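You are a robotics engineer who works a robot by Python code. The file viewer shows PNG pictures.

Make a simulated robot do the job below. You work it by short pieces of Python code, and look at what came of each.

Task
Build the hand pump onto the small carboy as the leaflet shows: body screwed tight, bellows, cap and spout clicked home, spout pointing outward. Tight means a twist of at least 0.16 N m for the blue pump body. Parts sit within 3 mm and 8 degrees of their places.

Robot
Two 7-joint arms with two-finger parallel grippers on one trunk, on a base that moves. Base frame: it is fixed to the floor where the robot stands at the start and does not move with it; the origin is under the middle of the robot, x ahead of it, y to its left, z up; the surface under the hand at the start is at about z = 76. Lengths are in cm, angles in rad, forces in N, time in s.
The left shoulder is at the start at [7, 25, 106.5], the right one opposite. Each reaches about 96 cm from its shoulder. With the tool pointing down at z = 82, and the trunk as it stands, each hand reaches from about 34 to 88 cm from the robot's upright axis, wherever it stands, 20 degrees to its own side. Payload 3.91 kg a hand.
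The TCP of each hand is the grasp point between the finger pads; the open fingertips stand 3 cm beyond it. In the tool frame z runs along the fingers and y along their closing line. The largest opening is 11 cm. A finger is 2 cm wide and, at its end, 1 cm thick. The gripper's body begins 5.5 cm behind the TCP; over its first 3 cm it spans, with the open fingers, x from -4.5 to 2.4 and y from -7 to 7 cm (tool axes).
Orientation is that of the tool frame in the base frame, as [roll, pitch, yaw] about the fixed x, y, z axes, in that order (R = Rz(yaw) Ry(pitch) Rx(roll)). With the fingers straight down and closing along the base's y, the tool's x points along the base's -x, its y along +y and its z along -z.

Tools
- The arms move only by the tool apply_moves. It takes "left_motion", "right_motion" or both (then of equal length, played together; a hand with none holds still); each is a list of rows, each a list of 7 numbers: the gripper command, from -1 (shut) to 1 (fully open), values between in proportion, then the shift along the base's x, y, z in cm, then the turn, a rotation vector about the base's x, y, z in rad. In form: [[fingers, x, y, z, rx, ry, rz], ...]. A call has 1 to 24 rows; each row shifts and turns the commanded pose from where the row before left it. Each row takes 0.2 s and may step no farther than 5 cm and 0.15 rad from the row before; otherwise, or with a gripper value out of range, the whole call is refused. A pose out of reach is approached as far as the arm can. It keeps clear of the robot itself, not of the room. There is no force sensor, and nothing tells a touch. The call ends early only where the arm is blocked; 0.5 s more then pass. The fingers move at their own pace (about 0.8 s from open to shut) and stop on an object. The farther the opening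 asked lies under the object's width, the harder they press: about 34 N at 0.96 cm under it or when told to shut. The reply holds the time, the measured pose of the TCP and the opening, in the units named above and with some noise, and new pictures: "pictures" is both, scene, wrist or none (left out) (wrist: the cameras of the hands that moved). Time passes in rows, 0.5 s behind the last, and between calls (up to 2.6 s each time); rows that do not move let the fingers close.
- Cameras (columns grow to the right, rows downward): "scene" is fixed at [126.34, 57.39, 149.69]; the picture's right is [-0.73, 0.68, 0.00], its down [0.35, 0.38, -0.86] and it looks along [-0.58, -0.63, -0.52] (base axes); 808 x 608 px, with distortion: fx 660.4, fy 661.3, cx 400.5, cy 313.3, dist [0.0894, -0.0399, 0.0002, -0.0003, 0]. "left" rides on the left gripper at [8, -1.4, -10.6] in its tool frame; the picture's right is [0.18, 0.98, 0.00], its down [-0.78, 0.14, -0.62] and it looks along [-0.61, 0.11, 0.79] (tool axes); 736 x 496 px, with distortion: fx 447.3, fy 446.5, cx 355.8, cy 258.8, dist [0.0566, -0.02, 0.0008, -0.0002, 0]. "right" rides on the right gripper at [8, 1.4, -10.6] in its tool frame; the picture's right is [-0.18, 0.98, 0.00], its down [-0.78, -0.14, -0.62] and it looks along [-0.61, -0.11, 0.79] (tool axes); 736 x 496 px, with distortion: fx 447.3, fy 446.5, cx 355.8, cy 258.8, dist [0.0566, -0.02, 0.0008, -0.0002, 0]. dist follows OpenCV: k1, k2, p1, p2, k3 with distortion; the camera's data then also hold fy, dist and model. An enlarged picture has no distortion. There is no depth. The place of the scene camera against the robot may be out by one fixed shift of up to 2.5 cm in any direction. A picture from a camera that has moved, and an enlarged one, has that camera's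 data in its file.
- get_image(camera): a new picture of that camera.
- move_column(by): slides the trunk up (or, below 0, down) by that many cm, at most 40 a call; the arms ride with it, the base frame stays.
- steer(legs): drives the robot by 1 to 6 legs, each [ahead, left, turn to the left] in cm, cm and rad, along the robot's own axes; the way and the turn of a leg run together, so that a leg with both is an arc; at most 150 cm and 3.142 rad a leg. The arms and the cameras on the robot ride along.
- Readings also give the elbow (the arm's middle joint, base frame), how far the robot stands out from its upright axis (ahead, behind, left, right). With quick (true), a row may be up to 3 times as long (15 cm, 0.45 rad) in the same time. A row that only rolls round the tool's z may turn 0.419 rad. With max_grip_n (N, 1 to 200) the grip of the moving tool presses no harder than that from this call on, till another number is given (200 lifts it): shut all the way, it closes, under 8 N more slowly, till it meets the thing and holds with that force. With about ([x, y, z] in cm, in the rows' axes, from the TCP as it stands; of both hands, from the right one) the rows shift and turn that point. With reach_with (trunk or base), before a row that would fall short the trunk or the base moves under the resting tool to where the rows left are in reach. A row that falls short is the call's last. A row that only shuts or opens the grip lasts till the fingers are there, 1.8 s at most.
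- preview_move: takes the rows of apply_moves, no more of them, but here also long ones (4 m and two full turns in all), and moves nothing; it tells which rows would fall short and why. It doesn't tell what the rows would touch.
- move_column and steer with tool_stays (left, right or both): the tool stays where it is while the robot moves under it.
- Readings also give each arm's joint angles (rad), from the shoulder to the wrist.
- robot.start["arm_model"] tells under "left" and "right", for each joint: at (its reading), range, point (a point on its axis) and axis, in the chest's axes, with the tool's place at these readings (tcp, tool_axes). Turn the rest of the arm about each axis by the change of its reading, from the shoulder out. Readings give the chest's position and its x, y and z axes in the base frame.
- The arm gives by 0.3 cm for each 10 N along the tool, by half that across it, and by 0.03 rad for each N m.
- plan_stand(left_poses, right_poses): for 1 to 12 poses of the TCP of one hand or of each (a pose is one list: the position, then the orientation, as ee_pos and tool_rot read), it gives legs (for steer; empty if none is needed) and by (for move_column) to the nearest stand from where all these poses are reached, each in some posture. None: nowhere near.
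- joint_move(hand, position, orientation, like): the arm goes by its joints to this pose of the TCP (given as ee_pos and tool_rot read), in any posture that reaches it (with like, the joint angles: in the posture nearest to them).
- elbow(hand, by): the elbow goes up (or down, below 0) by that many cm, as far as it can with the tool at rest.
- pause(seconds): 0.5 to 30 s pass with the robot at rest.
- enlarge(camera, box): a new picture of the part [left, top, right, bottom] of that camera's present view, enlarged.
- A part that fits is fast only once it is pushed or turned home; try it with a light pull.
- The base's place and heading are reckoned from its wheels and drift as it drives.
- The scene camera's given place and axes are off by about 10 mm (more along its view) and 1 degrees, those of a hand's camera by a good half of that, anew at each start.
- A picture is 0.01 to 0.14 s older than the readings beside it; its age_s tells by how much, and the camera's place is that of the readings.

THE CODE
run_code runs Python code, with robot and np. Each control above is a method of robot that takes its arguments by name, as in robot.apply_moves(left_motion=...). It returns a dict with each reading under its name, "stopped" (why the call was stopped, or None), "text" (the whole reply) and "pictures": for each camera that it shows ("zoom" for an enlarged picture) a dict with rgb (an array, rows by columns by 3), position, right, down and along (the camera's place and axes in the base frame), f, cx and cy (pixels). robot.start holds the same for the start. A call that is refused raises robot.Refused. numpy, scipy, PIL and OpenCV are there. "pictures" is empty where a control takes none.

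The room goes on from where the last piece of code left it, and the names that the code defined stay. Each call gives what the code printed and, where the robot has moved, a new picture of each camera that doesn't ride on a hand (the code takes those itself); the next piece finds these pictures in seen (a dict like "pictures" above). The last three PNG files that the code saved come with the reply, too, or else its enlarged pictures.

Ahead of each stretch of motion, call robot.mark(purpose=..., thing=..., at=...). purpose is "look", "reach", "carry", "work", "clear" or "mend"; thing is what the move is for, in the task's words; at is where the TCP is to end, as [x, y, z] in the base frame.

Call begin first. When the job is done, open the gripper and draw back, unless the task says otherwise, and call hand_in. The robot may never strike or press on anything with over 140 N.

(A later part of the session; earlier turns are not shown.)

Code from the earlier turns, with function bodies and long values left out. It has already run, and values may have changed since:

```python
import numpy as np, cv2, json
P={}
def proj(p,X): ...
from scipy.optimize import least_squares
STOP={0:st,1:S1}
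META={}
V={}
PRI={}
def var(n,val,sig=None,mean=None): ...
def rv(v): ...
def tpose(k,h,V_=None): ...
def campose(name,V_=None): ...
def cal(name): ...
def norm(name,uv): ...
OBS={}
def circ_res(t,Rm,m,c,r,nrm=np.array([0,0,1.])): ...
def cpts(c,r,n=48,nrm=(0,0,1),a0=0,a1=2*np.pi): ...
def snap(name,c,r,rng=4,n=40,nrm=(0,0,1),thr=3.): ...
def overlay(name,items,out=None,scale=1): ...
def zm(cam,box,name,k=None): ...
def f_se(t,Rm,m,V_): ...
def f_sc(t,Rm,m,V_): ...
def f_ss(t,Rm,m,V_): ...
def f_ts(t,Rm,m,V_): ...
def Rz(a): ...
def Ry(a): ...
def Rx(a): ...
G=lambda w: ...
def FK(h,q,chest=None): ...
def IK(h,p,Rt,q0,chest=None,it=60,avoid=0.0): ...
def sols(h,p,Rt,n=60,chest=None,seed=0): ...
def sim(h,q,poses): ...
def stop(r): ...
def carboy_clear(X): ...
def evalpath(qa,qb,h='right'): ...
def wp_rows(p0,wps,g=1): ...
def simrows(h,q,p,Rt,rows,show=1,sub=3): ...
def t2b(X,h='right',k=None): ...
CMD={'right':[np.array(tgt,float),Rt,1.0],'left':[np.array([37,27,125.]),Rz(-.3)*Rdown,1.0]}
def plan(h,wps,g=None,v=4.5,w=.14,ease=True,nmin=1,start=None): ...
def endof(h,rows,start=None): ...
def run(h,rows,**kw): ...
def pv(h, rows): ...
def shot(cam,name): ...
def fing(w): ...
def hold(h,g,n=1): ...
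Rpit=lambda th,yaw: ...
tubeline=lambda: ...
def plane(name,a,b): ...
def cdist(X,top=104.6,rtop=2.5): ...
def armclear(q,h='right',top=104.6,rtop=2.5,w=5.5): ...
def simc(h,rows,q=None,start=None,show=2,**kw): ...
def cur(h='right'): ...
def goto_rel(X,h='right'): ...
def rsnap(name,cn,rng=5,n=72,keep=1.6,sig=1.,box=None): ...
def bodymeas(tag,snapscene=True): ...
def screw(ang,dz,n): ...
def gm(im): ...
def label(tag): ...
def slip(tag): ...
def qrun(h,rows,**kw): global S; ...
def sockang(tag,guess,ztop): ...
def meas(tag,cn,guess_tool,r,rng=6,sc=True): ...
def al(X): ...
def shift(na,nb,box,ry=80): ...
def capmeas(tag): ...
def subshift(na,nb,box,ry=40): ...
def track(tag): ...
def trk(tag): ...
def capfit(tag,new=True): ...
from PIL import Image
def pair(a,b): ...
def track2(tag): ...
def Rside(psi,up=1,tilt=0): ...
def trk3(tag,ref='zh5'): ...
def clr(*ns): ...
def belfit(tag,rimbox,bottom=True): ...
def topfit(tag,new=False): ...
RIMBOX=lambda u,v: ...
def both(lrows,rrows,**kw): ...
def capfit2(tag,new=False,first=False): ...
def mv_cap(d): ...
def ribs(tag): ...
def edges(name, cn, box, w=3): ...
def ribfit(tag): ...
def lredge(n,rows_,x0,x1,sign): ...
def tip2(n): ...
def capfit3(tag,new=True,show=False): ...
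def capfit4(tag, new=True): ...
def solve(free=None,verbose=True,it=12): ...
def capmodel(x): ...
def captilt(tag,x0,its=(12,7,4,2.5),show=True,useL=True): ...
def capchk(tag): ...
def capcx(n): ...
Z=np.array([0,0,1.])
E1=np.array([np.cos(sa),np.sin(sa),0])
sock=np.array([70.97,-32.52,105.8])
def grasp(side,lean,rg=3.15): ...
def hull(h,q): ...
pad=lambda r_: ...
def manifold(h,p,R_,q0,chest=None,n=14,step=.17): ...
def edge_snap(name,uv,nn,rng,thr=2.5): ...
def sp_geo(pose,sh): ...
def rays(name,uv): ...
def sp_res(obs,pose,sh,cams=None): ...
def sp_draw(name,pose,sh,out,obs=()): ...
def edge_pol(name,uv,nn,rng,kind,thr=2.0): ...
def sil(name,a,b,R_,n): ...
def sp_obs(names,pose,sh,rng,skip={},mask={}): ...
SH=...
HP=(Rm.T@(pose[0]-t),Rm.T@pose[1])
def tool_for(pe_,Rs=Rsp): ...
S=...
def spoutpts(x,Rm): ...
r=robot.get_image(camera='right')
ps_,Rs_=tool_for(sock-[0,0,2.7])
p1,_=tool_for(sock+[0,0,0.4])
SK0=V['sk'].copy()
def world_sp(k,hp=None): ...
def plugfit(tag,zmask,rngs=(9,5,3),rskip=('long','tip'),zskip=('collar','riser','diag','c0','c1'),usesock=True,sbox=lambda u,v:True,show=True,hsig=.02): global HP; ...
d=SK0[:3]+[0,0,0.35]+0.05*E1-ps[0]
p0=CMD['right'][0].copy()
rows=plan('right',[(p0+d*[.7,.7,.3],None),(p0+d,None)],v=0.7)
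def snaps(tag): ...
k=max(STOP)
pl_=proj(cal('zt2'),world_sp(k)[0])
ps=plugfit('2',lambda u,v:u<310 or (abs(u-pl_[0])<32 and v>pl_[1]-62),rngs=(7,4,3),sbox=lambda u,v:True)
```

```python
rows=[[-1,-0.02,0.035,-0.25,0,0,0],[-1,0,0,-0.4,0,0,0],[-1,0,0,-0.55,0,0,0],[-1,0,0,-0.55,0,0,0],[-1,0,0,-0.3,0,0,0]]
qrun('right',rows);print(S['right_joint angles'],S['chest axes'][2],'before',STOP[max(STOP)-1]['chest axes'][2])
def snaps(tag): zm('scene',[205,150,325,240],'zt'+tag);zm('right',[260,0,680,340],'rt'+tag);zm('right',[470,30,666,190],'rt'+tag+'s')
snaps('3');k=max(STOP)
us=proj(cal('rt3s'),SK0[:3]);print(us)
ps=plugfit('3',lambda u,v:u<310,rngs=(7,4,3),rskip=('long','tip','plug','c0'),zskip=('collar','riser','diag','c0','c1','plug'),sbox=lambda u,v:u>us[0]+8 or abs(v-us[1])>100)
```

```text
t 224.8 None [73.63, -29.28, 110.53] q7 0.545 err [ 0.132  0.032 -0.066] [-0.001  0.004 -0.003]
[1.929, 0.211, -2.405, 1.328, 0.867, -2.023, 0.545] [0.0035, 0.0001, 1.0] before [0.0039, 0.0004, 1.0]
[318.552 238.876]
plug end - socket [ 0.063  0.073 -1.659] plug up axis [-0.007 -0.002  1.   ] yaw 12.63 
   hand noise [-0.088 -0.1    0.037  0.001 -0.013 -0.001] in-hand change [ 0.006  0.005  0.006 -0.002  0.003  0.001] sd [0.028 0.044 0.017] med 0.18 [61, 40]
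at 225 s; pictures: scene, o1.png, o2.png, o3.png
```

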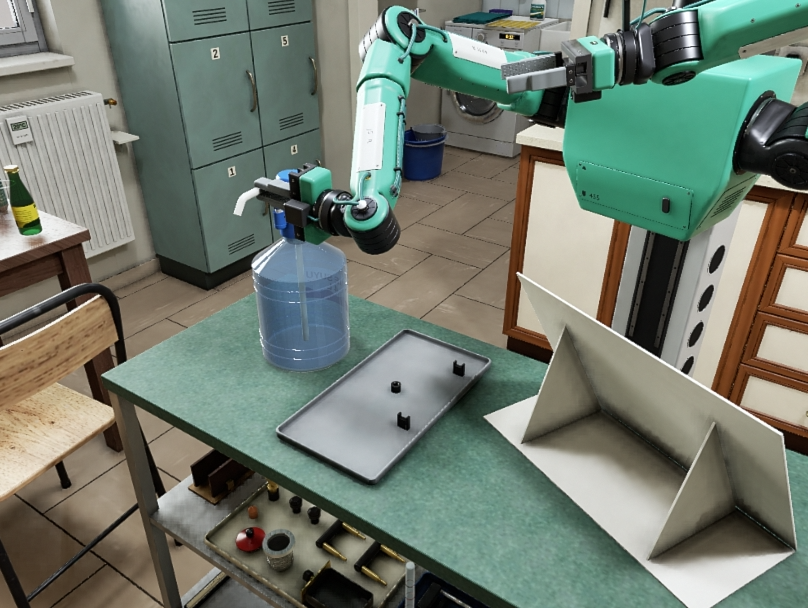

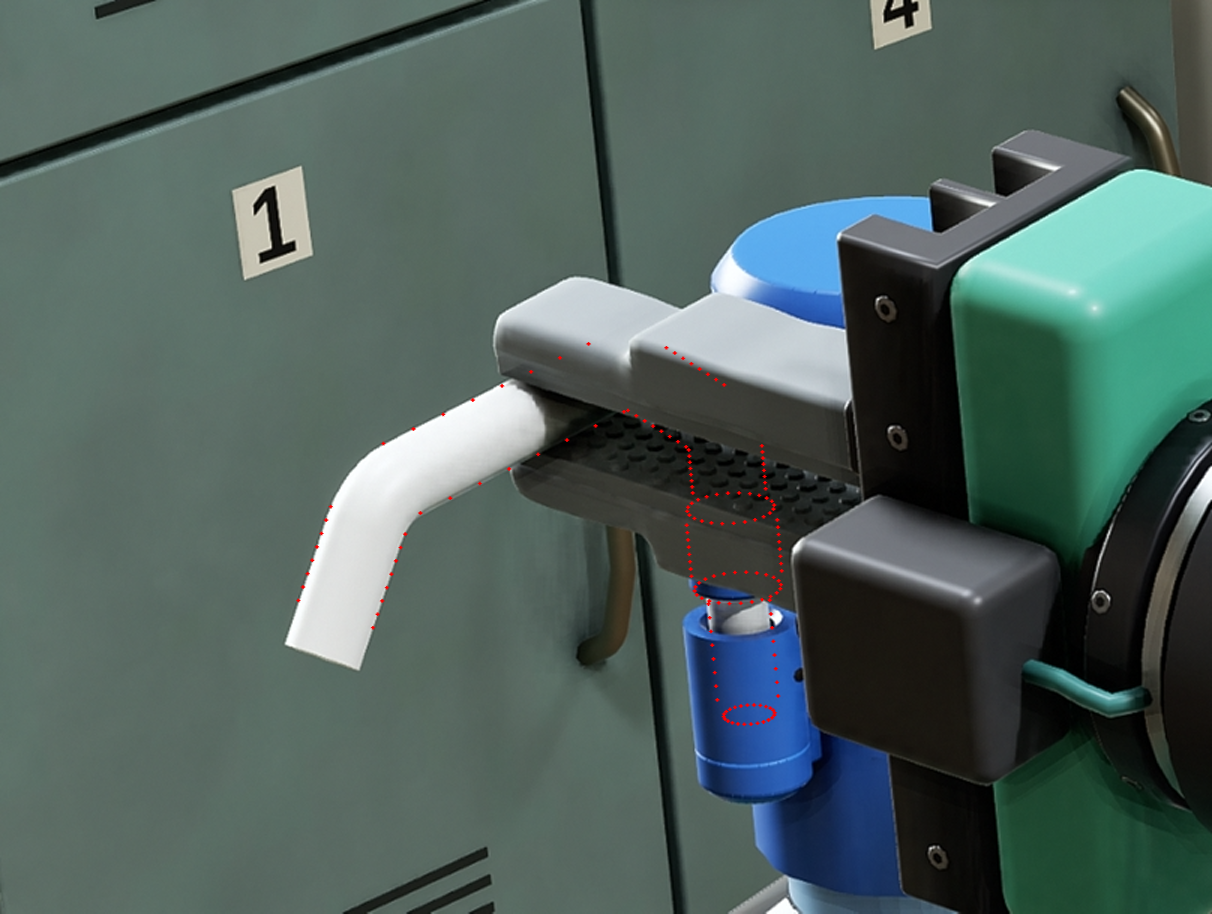

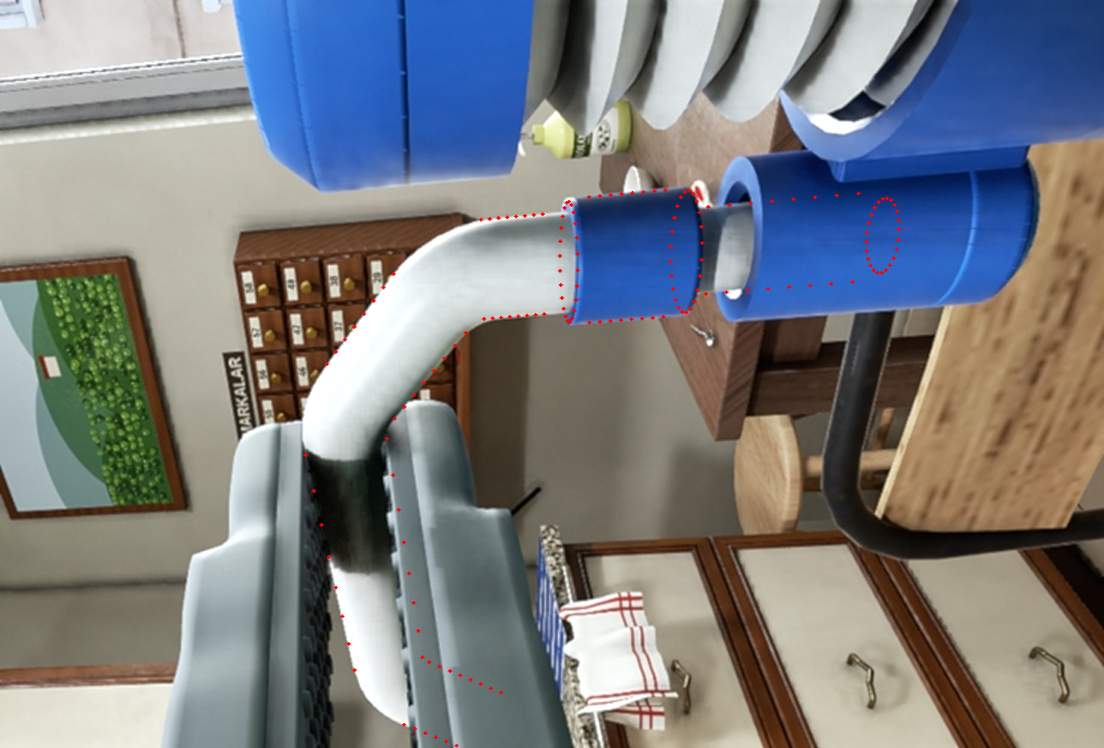

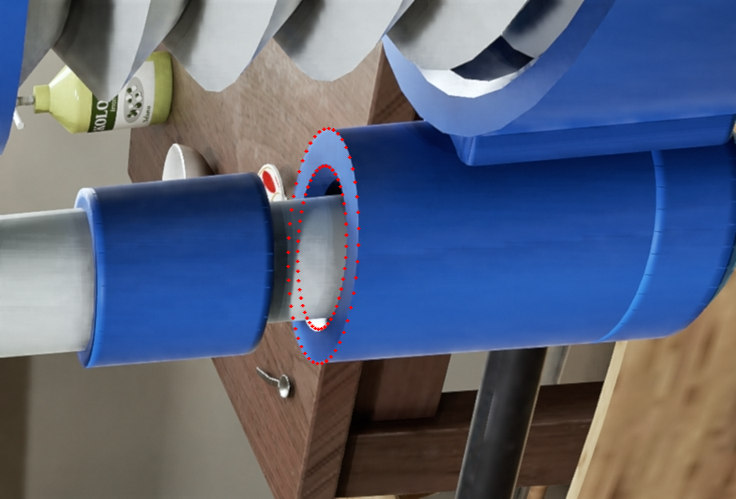

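```python
rows=[[-1,-0.07,-0.06,-0.1,0,0.003,0],[-1,-0.02,-0.02,-0.2,0,0,0]]
qrun('right',rows);print(S['right_joint angles'],S['chest axes'][2])
def plugfit2(tag,new=True,show=True):
    global HP
    z,r_,rs,zs='zt'+tag,'rt'+tag,'rt'+tag+'s','zt'+tag+'s'
    if new: snaps(tag);zm('scene',[255,190,305,240],zs)
    k=META[z][1];nr=f'n_right{k}';HP0=HP;x=np.r_[V[f'n_right{k-1}']*.5,np.zeros(6)];hp=lambda x:(HP0[0]+x[6:9],rv(x[9:12])@HP0[1])
    for rng in(8,4,3):
        V[nr][:]=x[:6];ps=world_sp(k,hp(x));us=proj(cal(rs),SK0[:3])
        obs=sp_obs([z,r_,rs],ps,SH,rng,skip={r_:('long','tip','plug','c0'),rs:('long','tip','plug','diag'),z:('collar','riser','diag','c0','c1','plug')},mask={z:lambda u,v:u<310});so=[]
        uv=snap(rs,SK0[:3],V['sk'][3],rng*2,96);uv=uv[(uv[:,0]>us[0]+8)|(np.abs(uv[:,1]-us[1])>100)];so=norm(rs,uv)
        cu,cn=sil(rs,SK0[:3]-[0,0,.3],SK0[:3]-[0,0,2.4],V['sk'][3],12);sel=(cu[:,1]>us[1])|(cu[:,0]<us[0]+95);ce=np.array([q for q in edge_pol(rs,cu[sel],cn[sel],rng*1.5,'b') if q is not None]);cr=rays(rs,ce)
        def fn(x):
            V[nr][:]=x[:6];t,Rm=campose(rs);D=cr@Rm.T;m=np.cross(D,Z);m/=np.linalg.norm(m,axis=1)[:,None];f=P[rs]['f']
            return np.r_[sp_res(obs,world_sp(k,hp(x)),SH)*.7,circ_res(t,Rm,so,SK0[:3],V['sk'][3])*f*.3,(np.abs(m@(SK0[:3]-t))-V['sk'][3])*f/15*.7,x[:3]/.12,x[3:6]/.006,x[6:9]/.03,x[9:12]/.01]
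        s=least_squares(fn,x,loss='cauchy',f_scale=1.5,x_scale=np.r_[[1]*3,[.1]*3,[1]*3,[.1]*3]);x=s.x;fn(x)
    HP=hp(x);ps=world_sp(k);up=-ps[1][:,1];c0=ps[0]+2.25*up
    print('collar foot - socket',(c0-SK0[:3]).round(3),'up axis',up[:2].round(4),'yaw',round(np.degrees(np.arctan2(ps[1][1,0],ps[1][0,0])),2),'| hand',x[:6].round(3),'in-hand',x[6:].round(3),'med',np.sqrt(np.median(s.fun**2)).round(2),'chest',STOP[k]['chest axes'][2][:2])
    if show: sp_draw(rs,ps,SH,'o2');sp_draw(zs,ps,SH,'o1')
    return ps
ps=plugfit2('4')
```

```text
t 225.5 None [73.37, -29.48, 110.18] q7 0.553 err [-0.038 -0.088 -0.116] [-0.    -0.003  0.   ]
[1.925, 0.216, -2.403, 1.335, 0.864, -2.023, 0.553] [0.004, 0.0003, 1.0]
Traceback (most recent call last):
  File "code183", line 21, in <module>
    ps=plugfit2('4')
  File "code183", line 12, in plugfit2
    cu,cn=sil(rs,SK0[:3]-[0,0,.3],SK0[:3]-[0,0,2.4],V['sk'][3],12);sel=(cu[:,1]>us[1])|(cu[:,0]<us[0]+95);ce=np.array([q for q in edge_pol(rs,cu[sel],cn[sel],rng*1.5,'b') if q is not None]);cr=rays(rs,ce)
                                                                                                                                                                                                 ~~~~^^^^^^^
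  File "code172", line 29, in rays
    m=norm(name,uv);return np.c_[m,np.ones(len(m))]
  File "code13", line 32, in norm
    return cv2.undistortPoints(np.array(uv,float).reshape(-1,1,2),K,d)[:,0]
           ~~~~~~~~~~~~~~~~~~~^^^^^^^^^^^^^^^^^^^^^^^^^^^^^^^^^^^^^^^^
cv2.error: OpenCV(4.12.0) /io/opencv/modules/calib3d/src/undistort.dispatch.cpp:347: error: (-215:Assertion failed) CV_IS_MAT(_src) && CV_IS_MAT(_dst) && (_src->rows == 1 || _src->cols == 1) && (_dst->rows == 1 || _dst->cols == 1) && _src->cols + _src->rows - 1 == _dst->rows + _dst->cols - 1 && (CV_MAT_TYPE(_src->type) == CV_32FC2 || CV_MAT_TYPE(_src->type) == CV_64FC2) && (CV_MAT_TYPE(_dst->type) == CV_32FC2 || CV_MAT_TYPE(_dst->type) == CV_64FC2) in function 'cvUndistortPointsInternal'
at 226 s; pictures: scene, rt4.png, rt4s.png, zt4s.png
```

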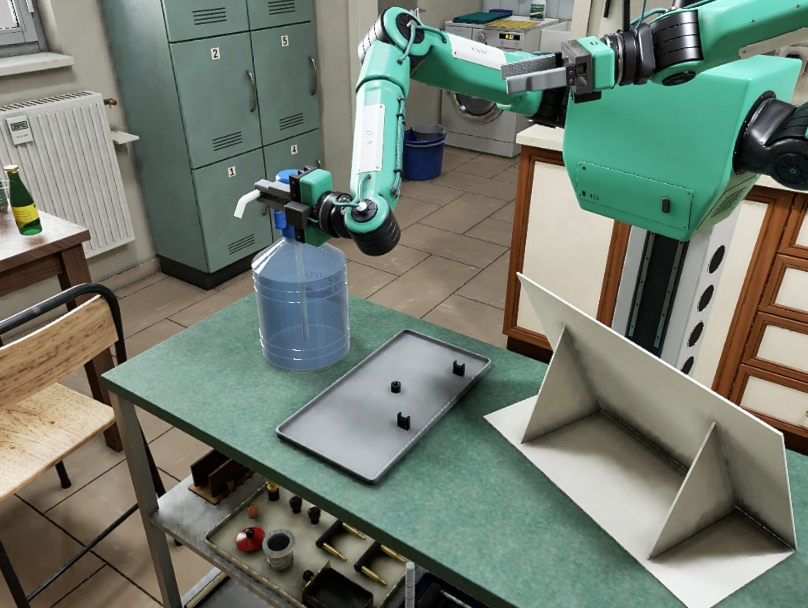

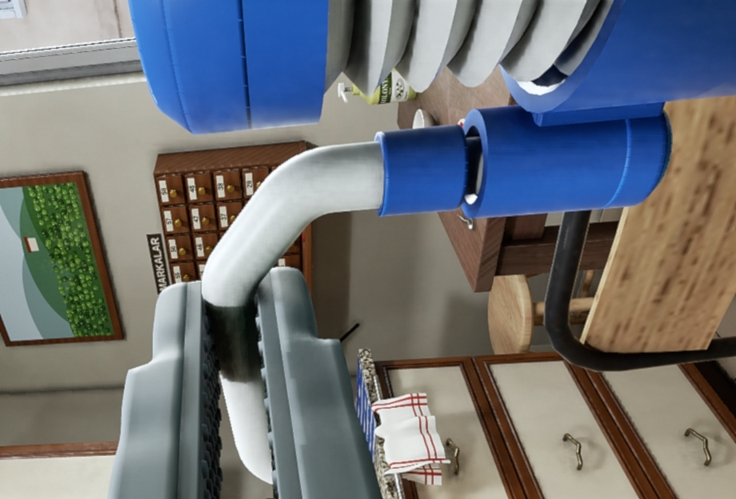

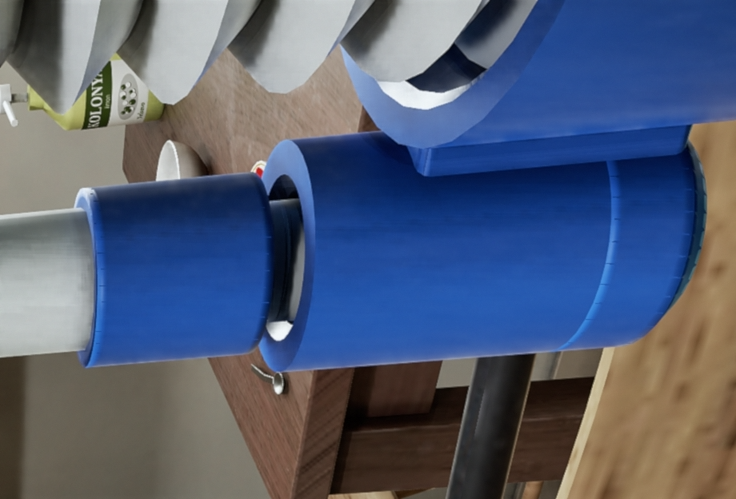

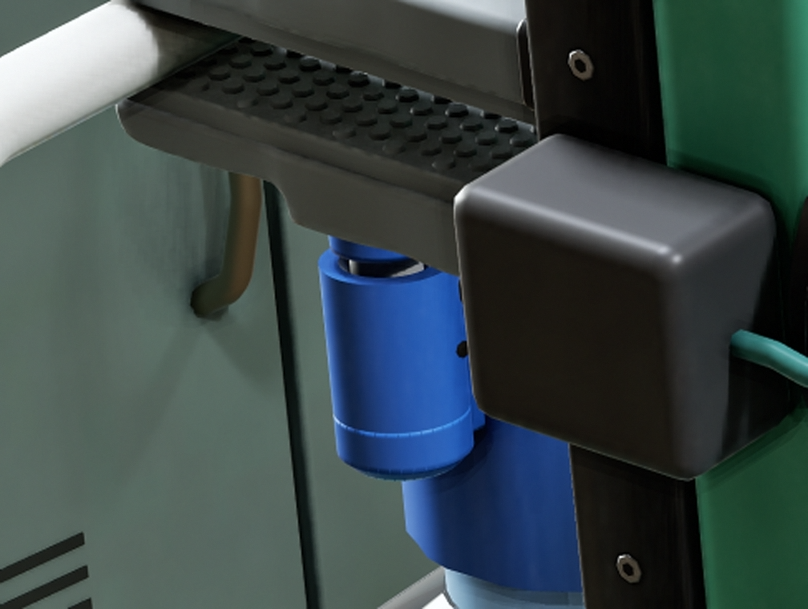

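```python
snaps('5')
print(S['text'])
```

```text
t: 225.5
left_ee_pos: [51.22, 1.12, 130.02]
left_tool_rot: [3.136, -1.397, -0.783]
left_finger_gap: 7.62
left_joint angles: [2.667, 0.597, -2.231, 2.264, 0.321, -0.454, -1.014]
left_elbow: [23.55, 46.32, 146.42]
right_ee_pos: [73.37, -29.48, 110.18]
right_tool_rot: [-1.521, -0.073, -2.877]
right_finger_gap: 1.02
right_joint angles: [1.925, 0.216, -2.403, 1.335, 0.864, -2.023, 0.553]
right_elbow: [44.24, -32.32, 129.1]
right joints allow a turn about the tool's z of: [2.443, -3.491]
trunk travel left (down, up): [-60.0, 34.0]
robot x, y, heading: [0.18, -0.12, 0.003]
stands out: [76.4, 29.0, 54.5, 40.7]
chest position: [0.55, -0.03, 116.53]
chest axes: [[1.0, 0.0002, -0.004], [-0.0002, 1.0, -0.0003], [0.004, 0.0003, 1.0]]
at 226 s; pictures: zt5.png, rt5.png, rt5s.png
```

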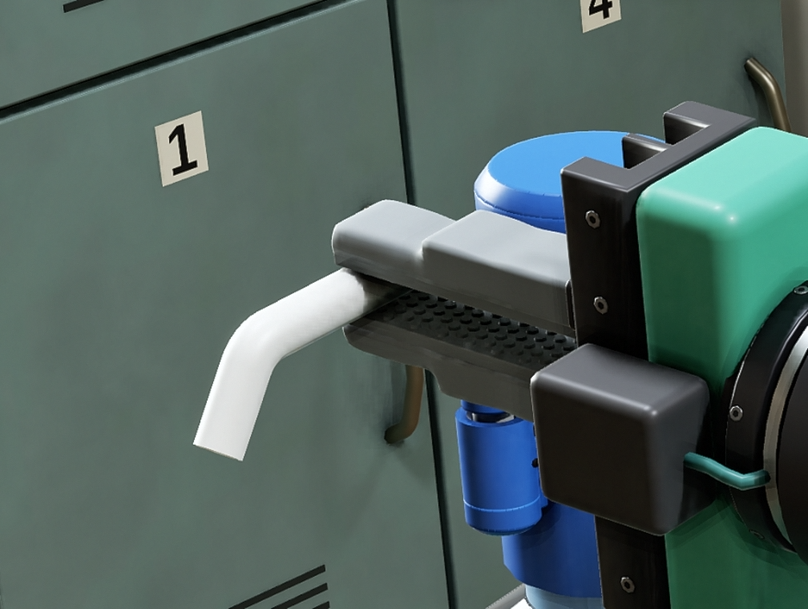

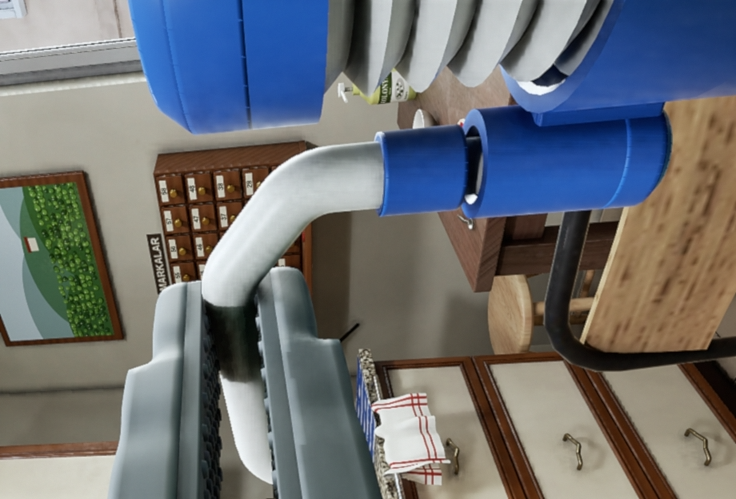

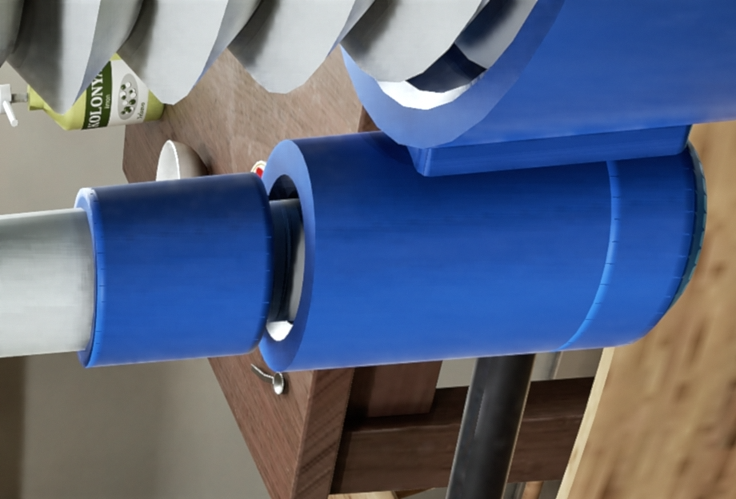

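```python
def sh2(na,nb,box,rx=60,ry=25):
    l,t_,r_,b_=box;A=gm(P[na]['rgb']);B=gm(P[nb]['rgb'])
    H,W=B.shape[:2];l0=max(0,l-rx);t0=max(0,t_-ry)
    m=cv2.matchTemplate(B[t0:min(H,b_+ry),l0:min(W,r_+rx)],A[t_:b_,l:r_],cv2.TM_CCOEFF_NORMED);_,mx,_,(x,y)=cv2.minMaxLoc(m)
    f=lambda a,b,c:(a-c)/(2*(a-2*b+c))
    dx=f(*m[y,x-1:x+2]) if 0<x<m.shape[1]-1 else 0;dy=f(*m[y-1:y+2,x]) if 0<y<m.shape[0]-1 else 0
    return np.round([x+l0-l+dx,y+t0-t_+dy,mx],2)
def rep(tag,ref='5'):
    print('socket',sh2('rt'+ref+'s','rt'+tag+'s',(390,135,640,200)),'collar',sh2('rt'+ref+'s','rt'+tag+'s',(40,165,180,385),20,20),
      'scene tip',sh2('zt'+ref,'zt'+tag,(180,300,300,470),20,20),'scene socket',sh2('zt'+ref,'zt'+tag,(450,470,530,545),15,15),'finger',sh2('zt'+ref,'zt'+tag,(325,190,470,290),20,20))
    print('chest',S['chest axes'][2])
robot.mark(purpose='work',thing='spout',at=[73.43,-29.40,109.7])
qrun('right',[[-1,0,0,-0.15,0,0,0],[-1,0.01,-0.005,-0.13,0,0,0]])
snaps('6');rep('6')
```

```text
t 226.2 None [73.49, -29.29, 110.05] q7 0.557 err [0.072 0.107 0.034] [-0.001 -0.003 -0.001]
socket [-20.3    6.97   0.97] collar [0.05 0.05 0.99] scene tip [1.72 4.61 0.99] scene socket [-0.01  0.06  1.  ] finger [1.71 5.07 0.98]
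chest [0.0038, 0.0003, 1.0]
at 226 s; pictures: scene, zt6.png, rt6.png, rt6s.png
```

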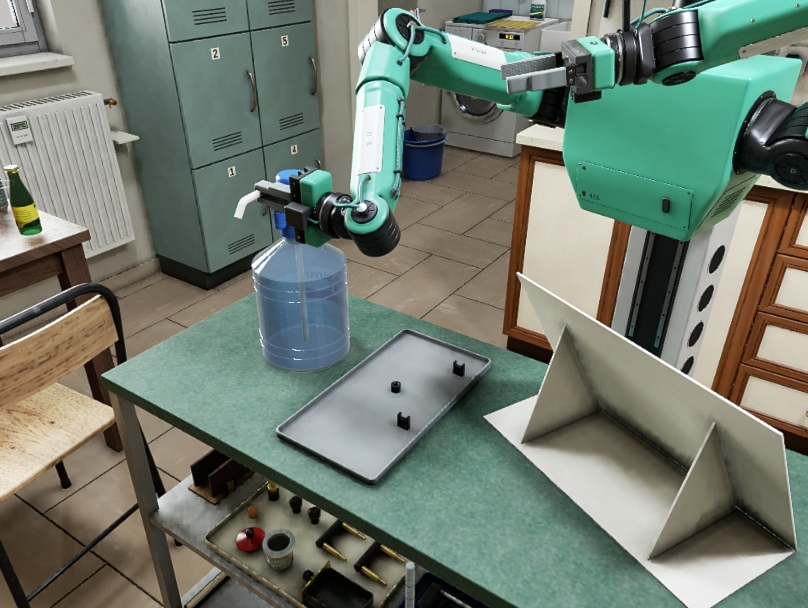

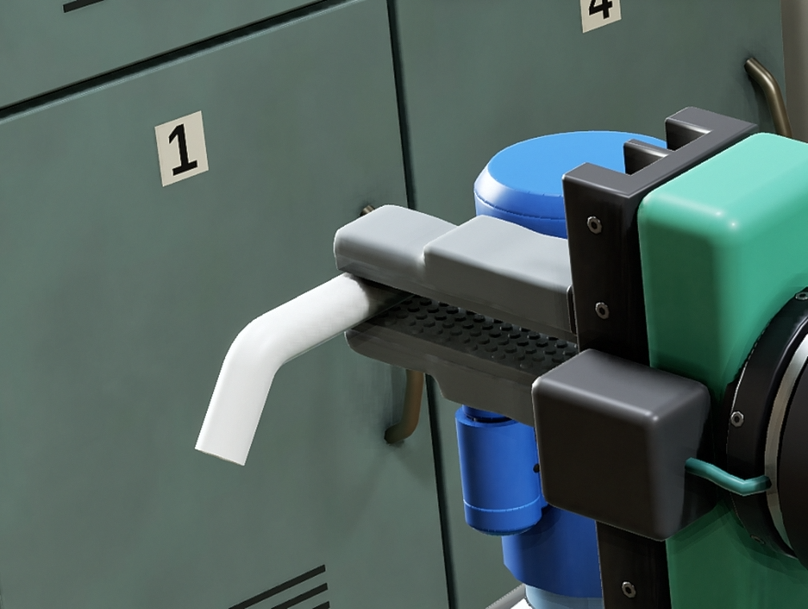

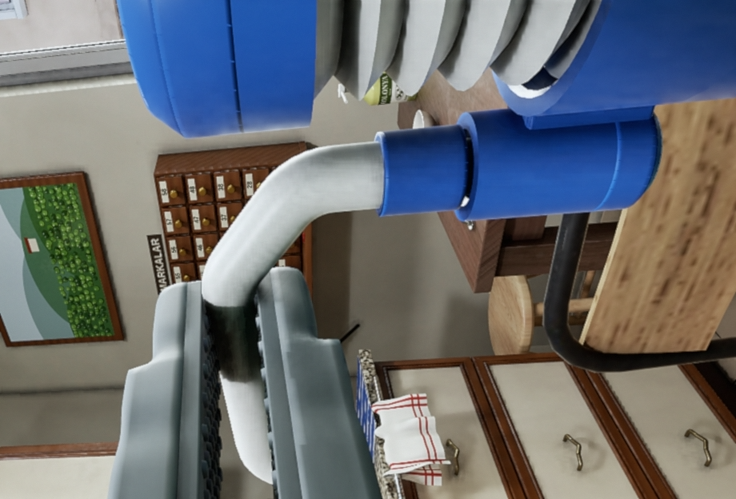

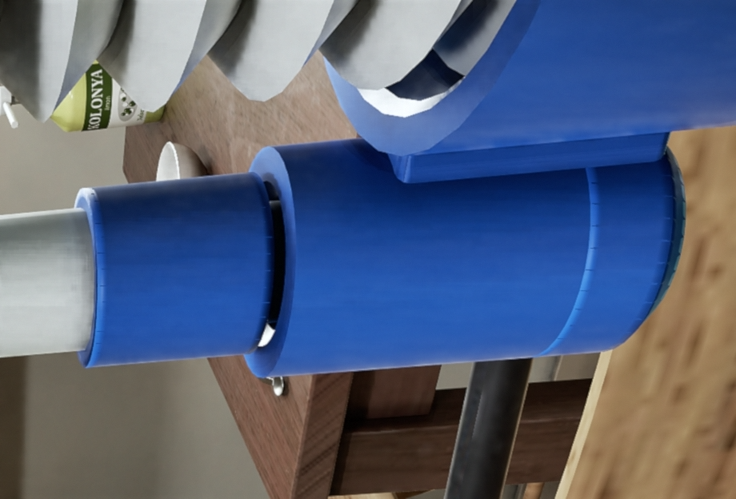

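```python
qrun('right',[[-1,0.03,-0.012,-0.11,0,0,0],[-1,0.03,-0.012,-0.11,0,0,0]])
snaps('7');rep('7')
```

```text
t 226.7 None [73.54, -29.42, 110.02] q7 0.555 err [0.062 0.001 0.224] [-0.002 -0.001 -0.001]
socket [-32.13   7.03   0.96] collar [0.15 0.86 0.97] scene tip [1.95 9.   0.99] scene socket [-0.07  0.16  0.99] finger [1.72 9.5  0.95]
chest [0.0035, 0.0005, 1.0]
at 227 s; pictures: scene, zt7.png, rt7.png, rt7s.png
```

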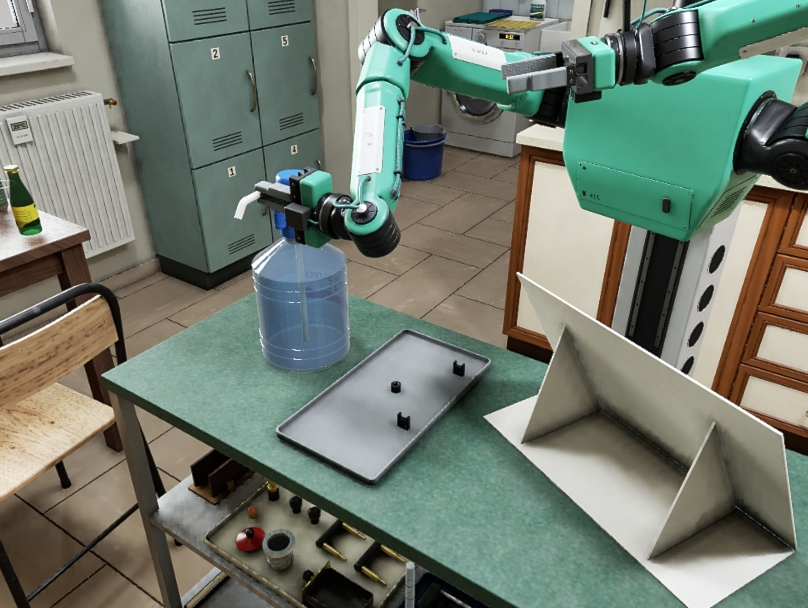

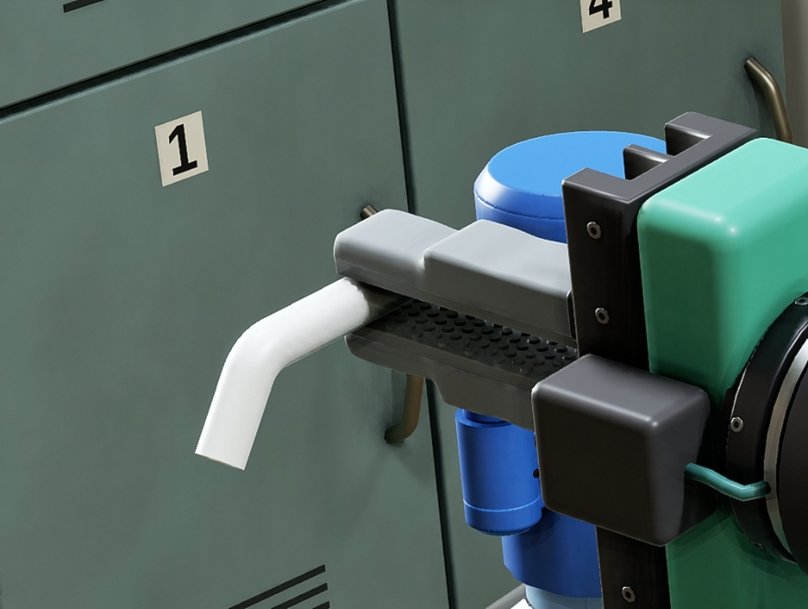

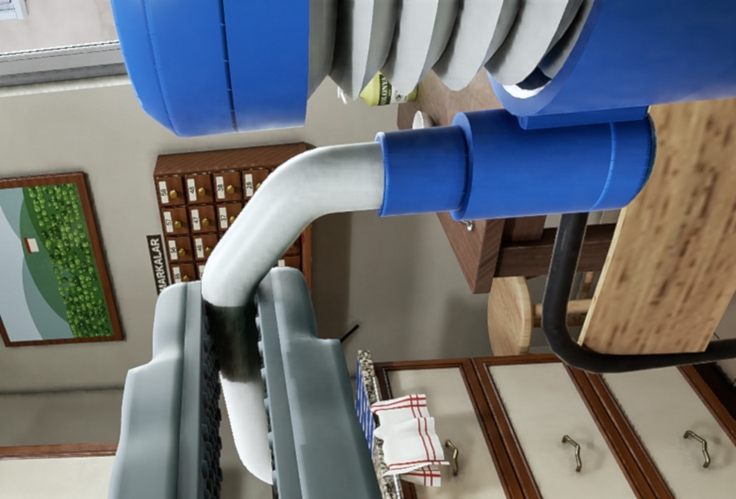

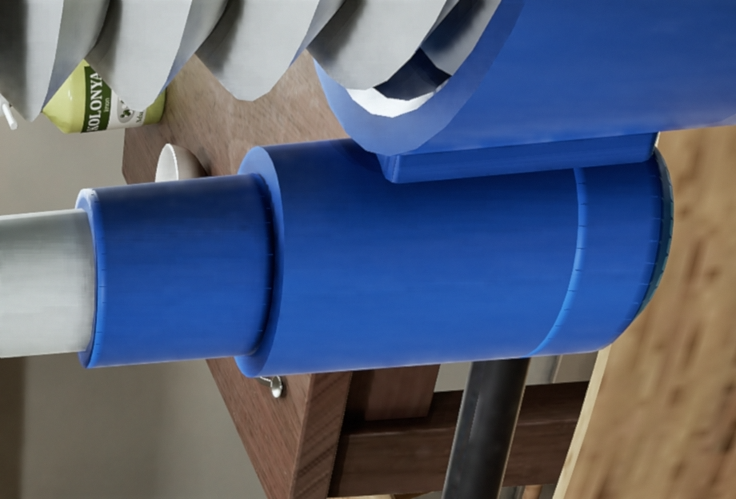

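```python
qrun('right',[[-1,0.03,-0.012,-0.12,0,0,0],[-1,0.03,-0.012,-0.12,0,0,0]])
snaps('8');rep('8')
```

```text
t 227.4 None [73.54, -29.41, 110.01] q7 0.553 err [0.002 0.035 0.454] [-0.004 -0.001 -0.001]
socket [-32.75   6.71   0.96] collar [0.43 0.64 0.95] scene tip [2.1  9.38 0.99] scene socket [-0.1   0.26  0.99] finger [1.73 9.91 0.97]
chest [0.0028, 0.0007, 1.0]
at 227 s; pictures: scene, zt8.png, rt8.png, rt8s.png
```

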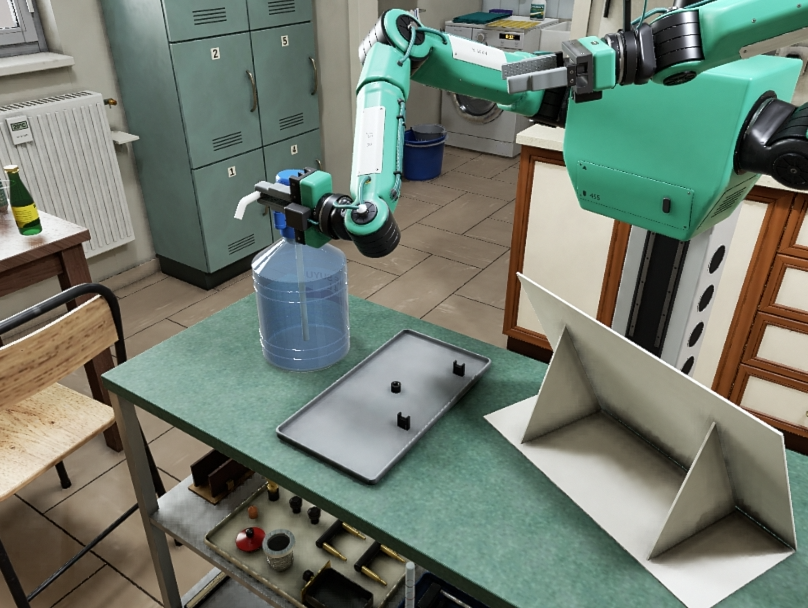

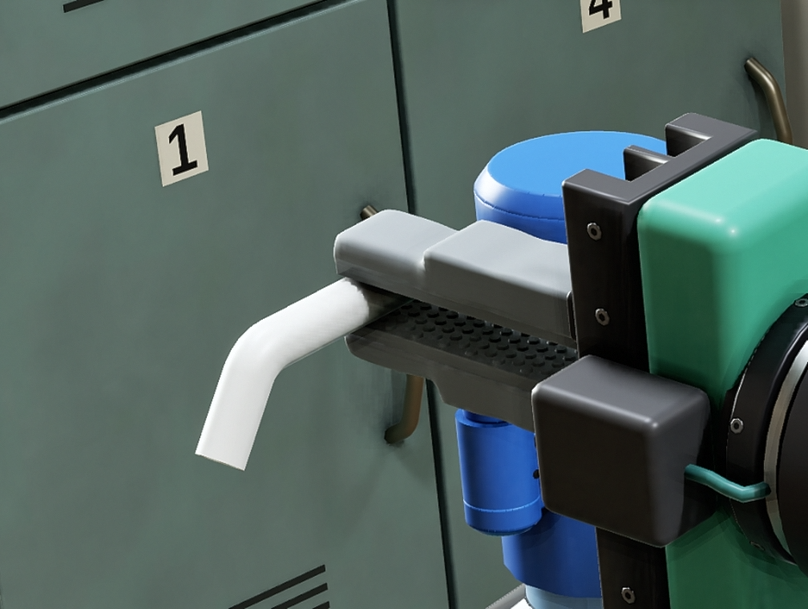

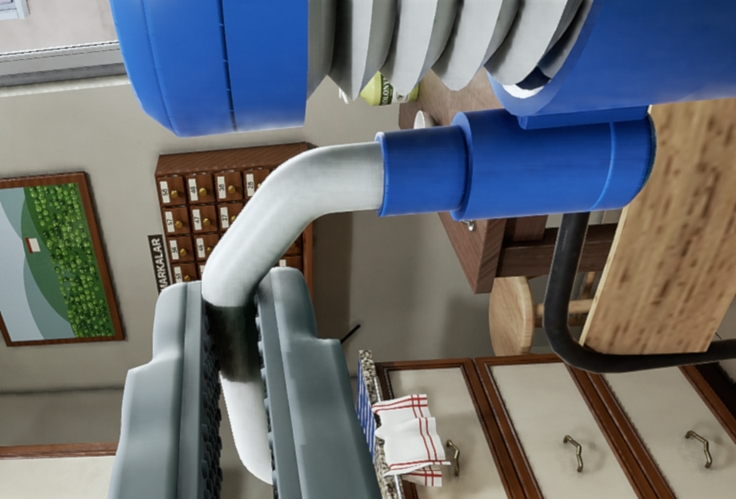

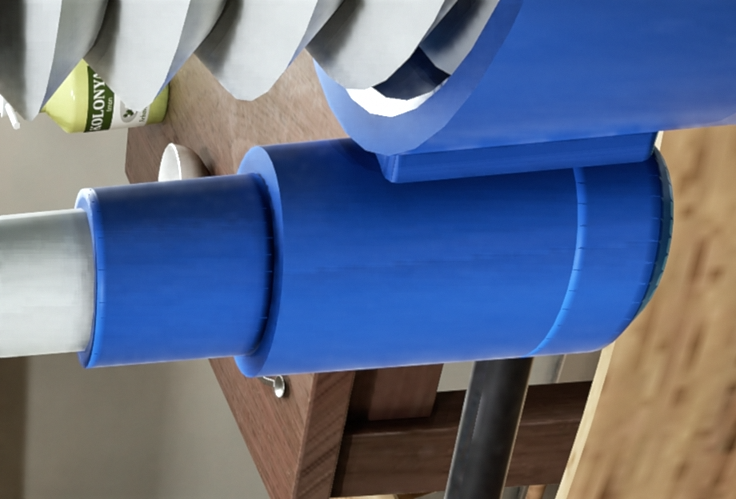

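```python
robot.mark(purpose='work',thing='spout (light pull to check the click)',at=[73.39,-29.39,110.15])
tgt=np.array([73.385,-29.385,110.15]);d=tgt-CMD['right'][0];print(d)
qrun('right',[[-1,*(d*0.45),0,0,0],[-1,*(d*0.35),0,0,0],[-1,*(d*0.2),0,0,0]])
snaps('9');rep('9')
```

```text
[-0.153  0.06   0.594]
t 228.4 None [73.51, -29.46, 110.05] q7 0.567 err [ 0.125 -0.075 -0.1  ] [ 0.002 -0.005 -0.   ]
socket [-31.53   8.21   0.93] collar [0.56 1.   0.92] scene tip [2.62 6.85 0.98] scene socket [ 0.11 -0.07  0.99] finger [2.16 8.07 0.97]
chest [0.0042, 0.0002, 1.0]
at 228 s; pictures: scene, zt9.png, rt9.png, rt9s.png
```

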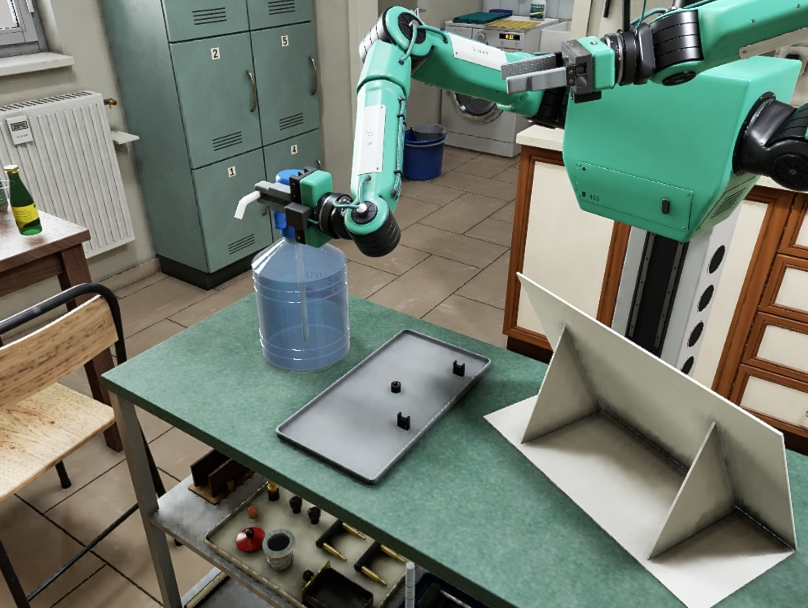

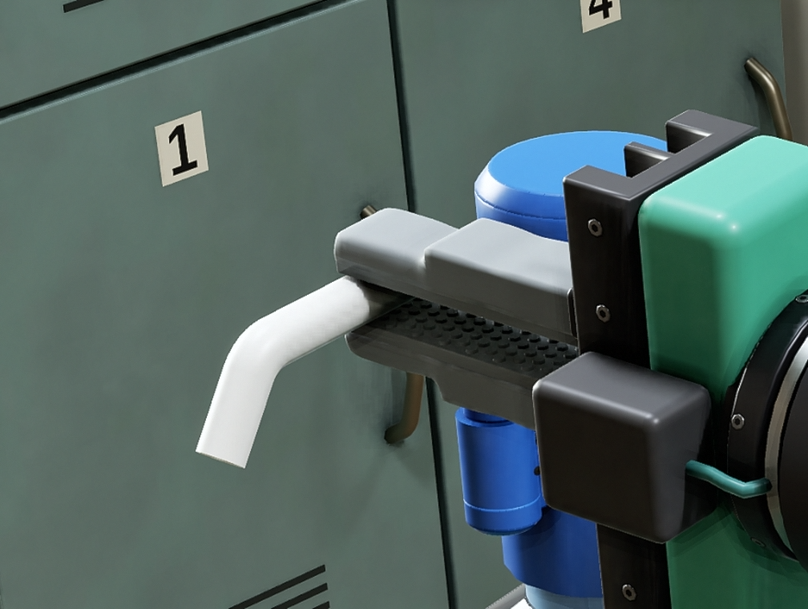

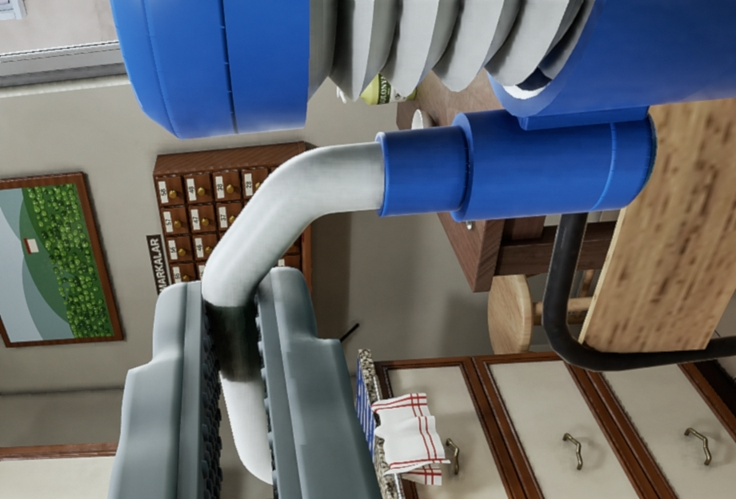

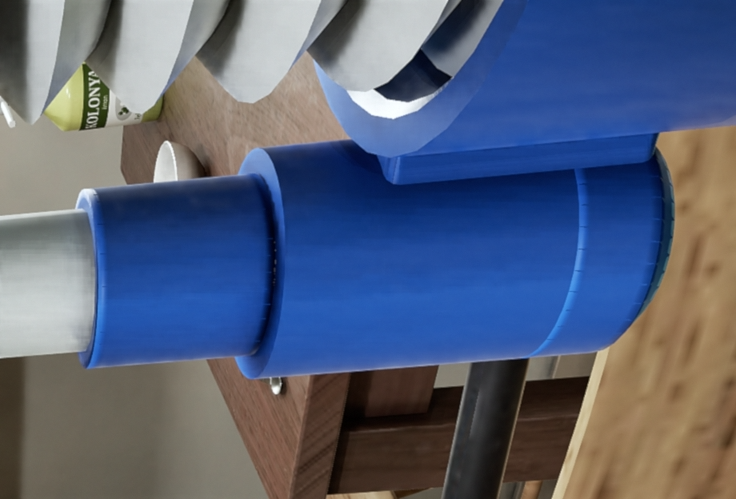

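```python
qrun('right',[[-1,-0.012,0.005,0.055,0,0,0]])
snaps('10');rep('10')
```

```text
t 229.0 None [73.51, -29.44, 110.06] q7 0.565 err [ 0.137 -0.06  -0.145] [ 0.004 -0.    -0.   ]
socket [-30.45   9.58   0.89] collar [2.41 1.62 0.88] scene tip [2.82 6.26 0.98] scene socket [ 0.14 -0.14  0.99] finger [2.12 7.55 0.96]
chest [0.0049, -0.0002, 1.0]
at 229 s; pictures: scene, zt10.png, rt10.png, rt10s.png
```

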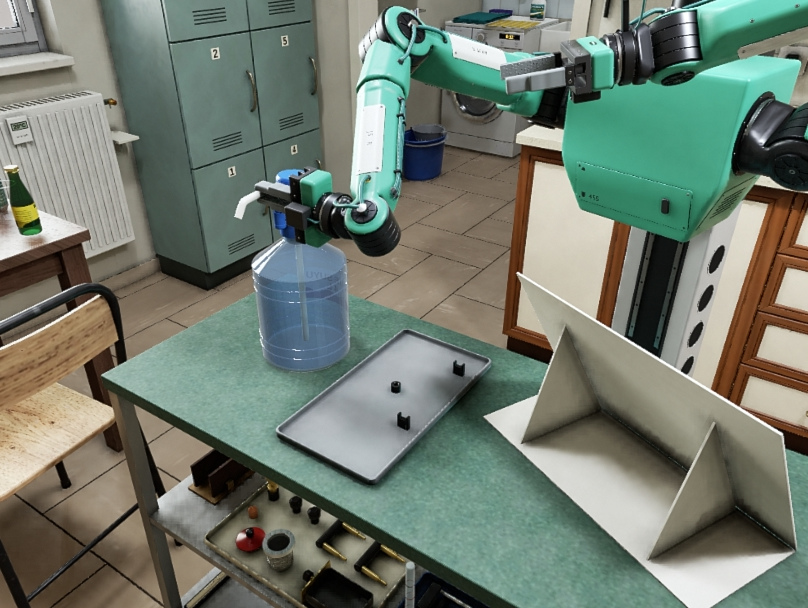

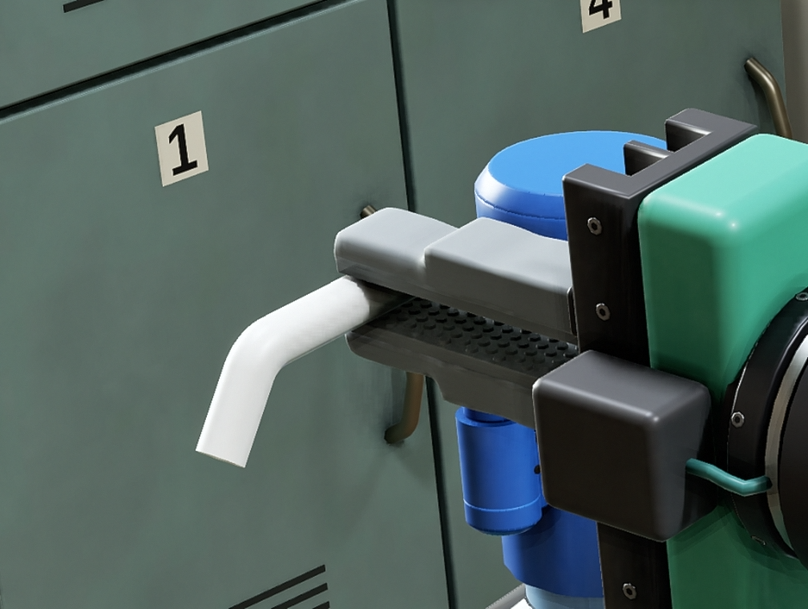

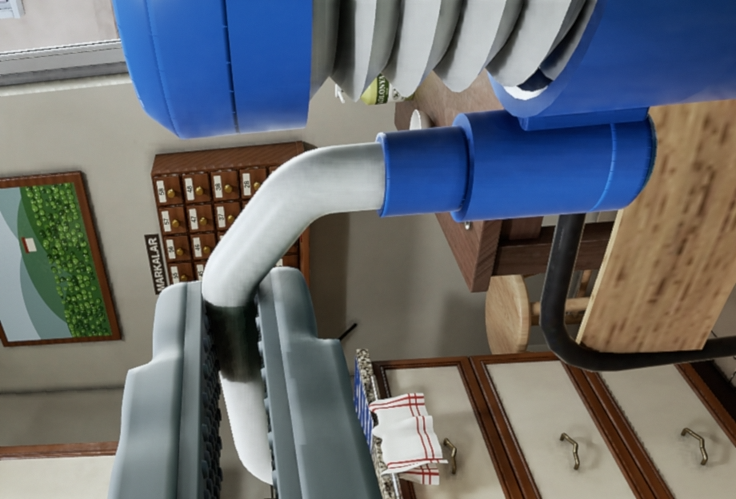

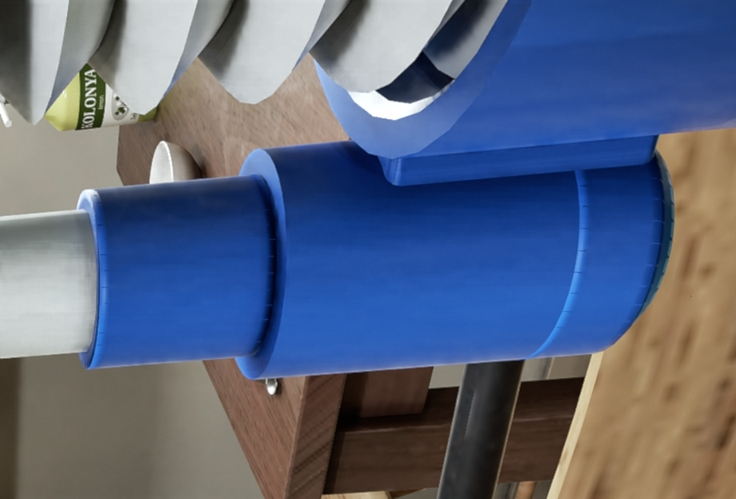

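```python
robot.mark(purpose='clear',thing='spout',at=[73.42,-29.39,110.0])
tgt=np.array([73.43,-29.40,110.0]);d=tgt-CMD['right'][0];print(d)
qrun('right',[[-1,*d,0,0,0]])
snaps('11');rep('11')
```

```text
[ 0.057 -0.02  -0.205]
t 229.3 None [73.5, -29.43, 110.06] q7 0.565 err [ 0.07 -0.03  0.06] [ 0.004 -0.    -0.   ]
socket [-30.5    9.79   0.9 ] collar [2.51 1.57 0.88] scene tip [2.75 6.75 0.99] scene socket [ 0.18 -0.11  0.99] finger [2.35 7.81 0.97]
chest [0.0047, -0.0001, 1.0]
at 229 s; pictures: scene, zt11.png, rt11.png, rt11s.png
```

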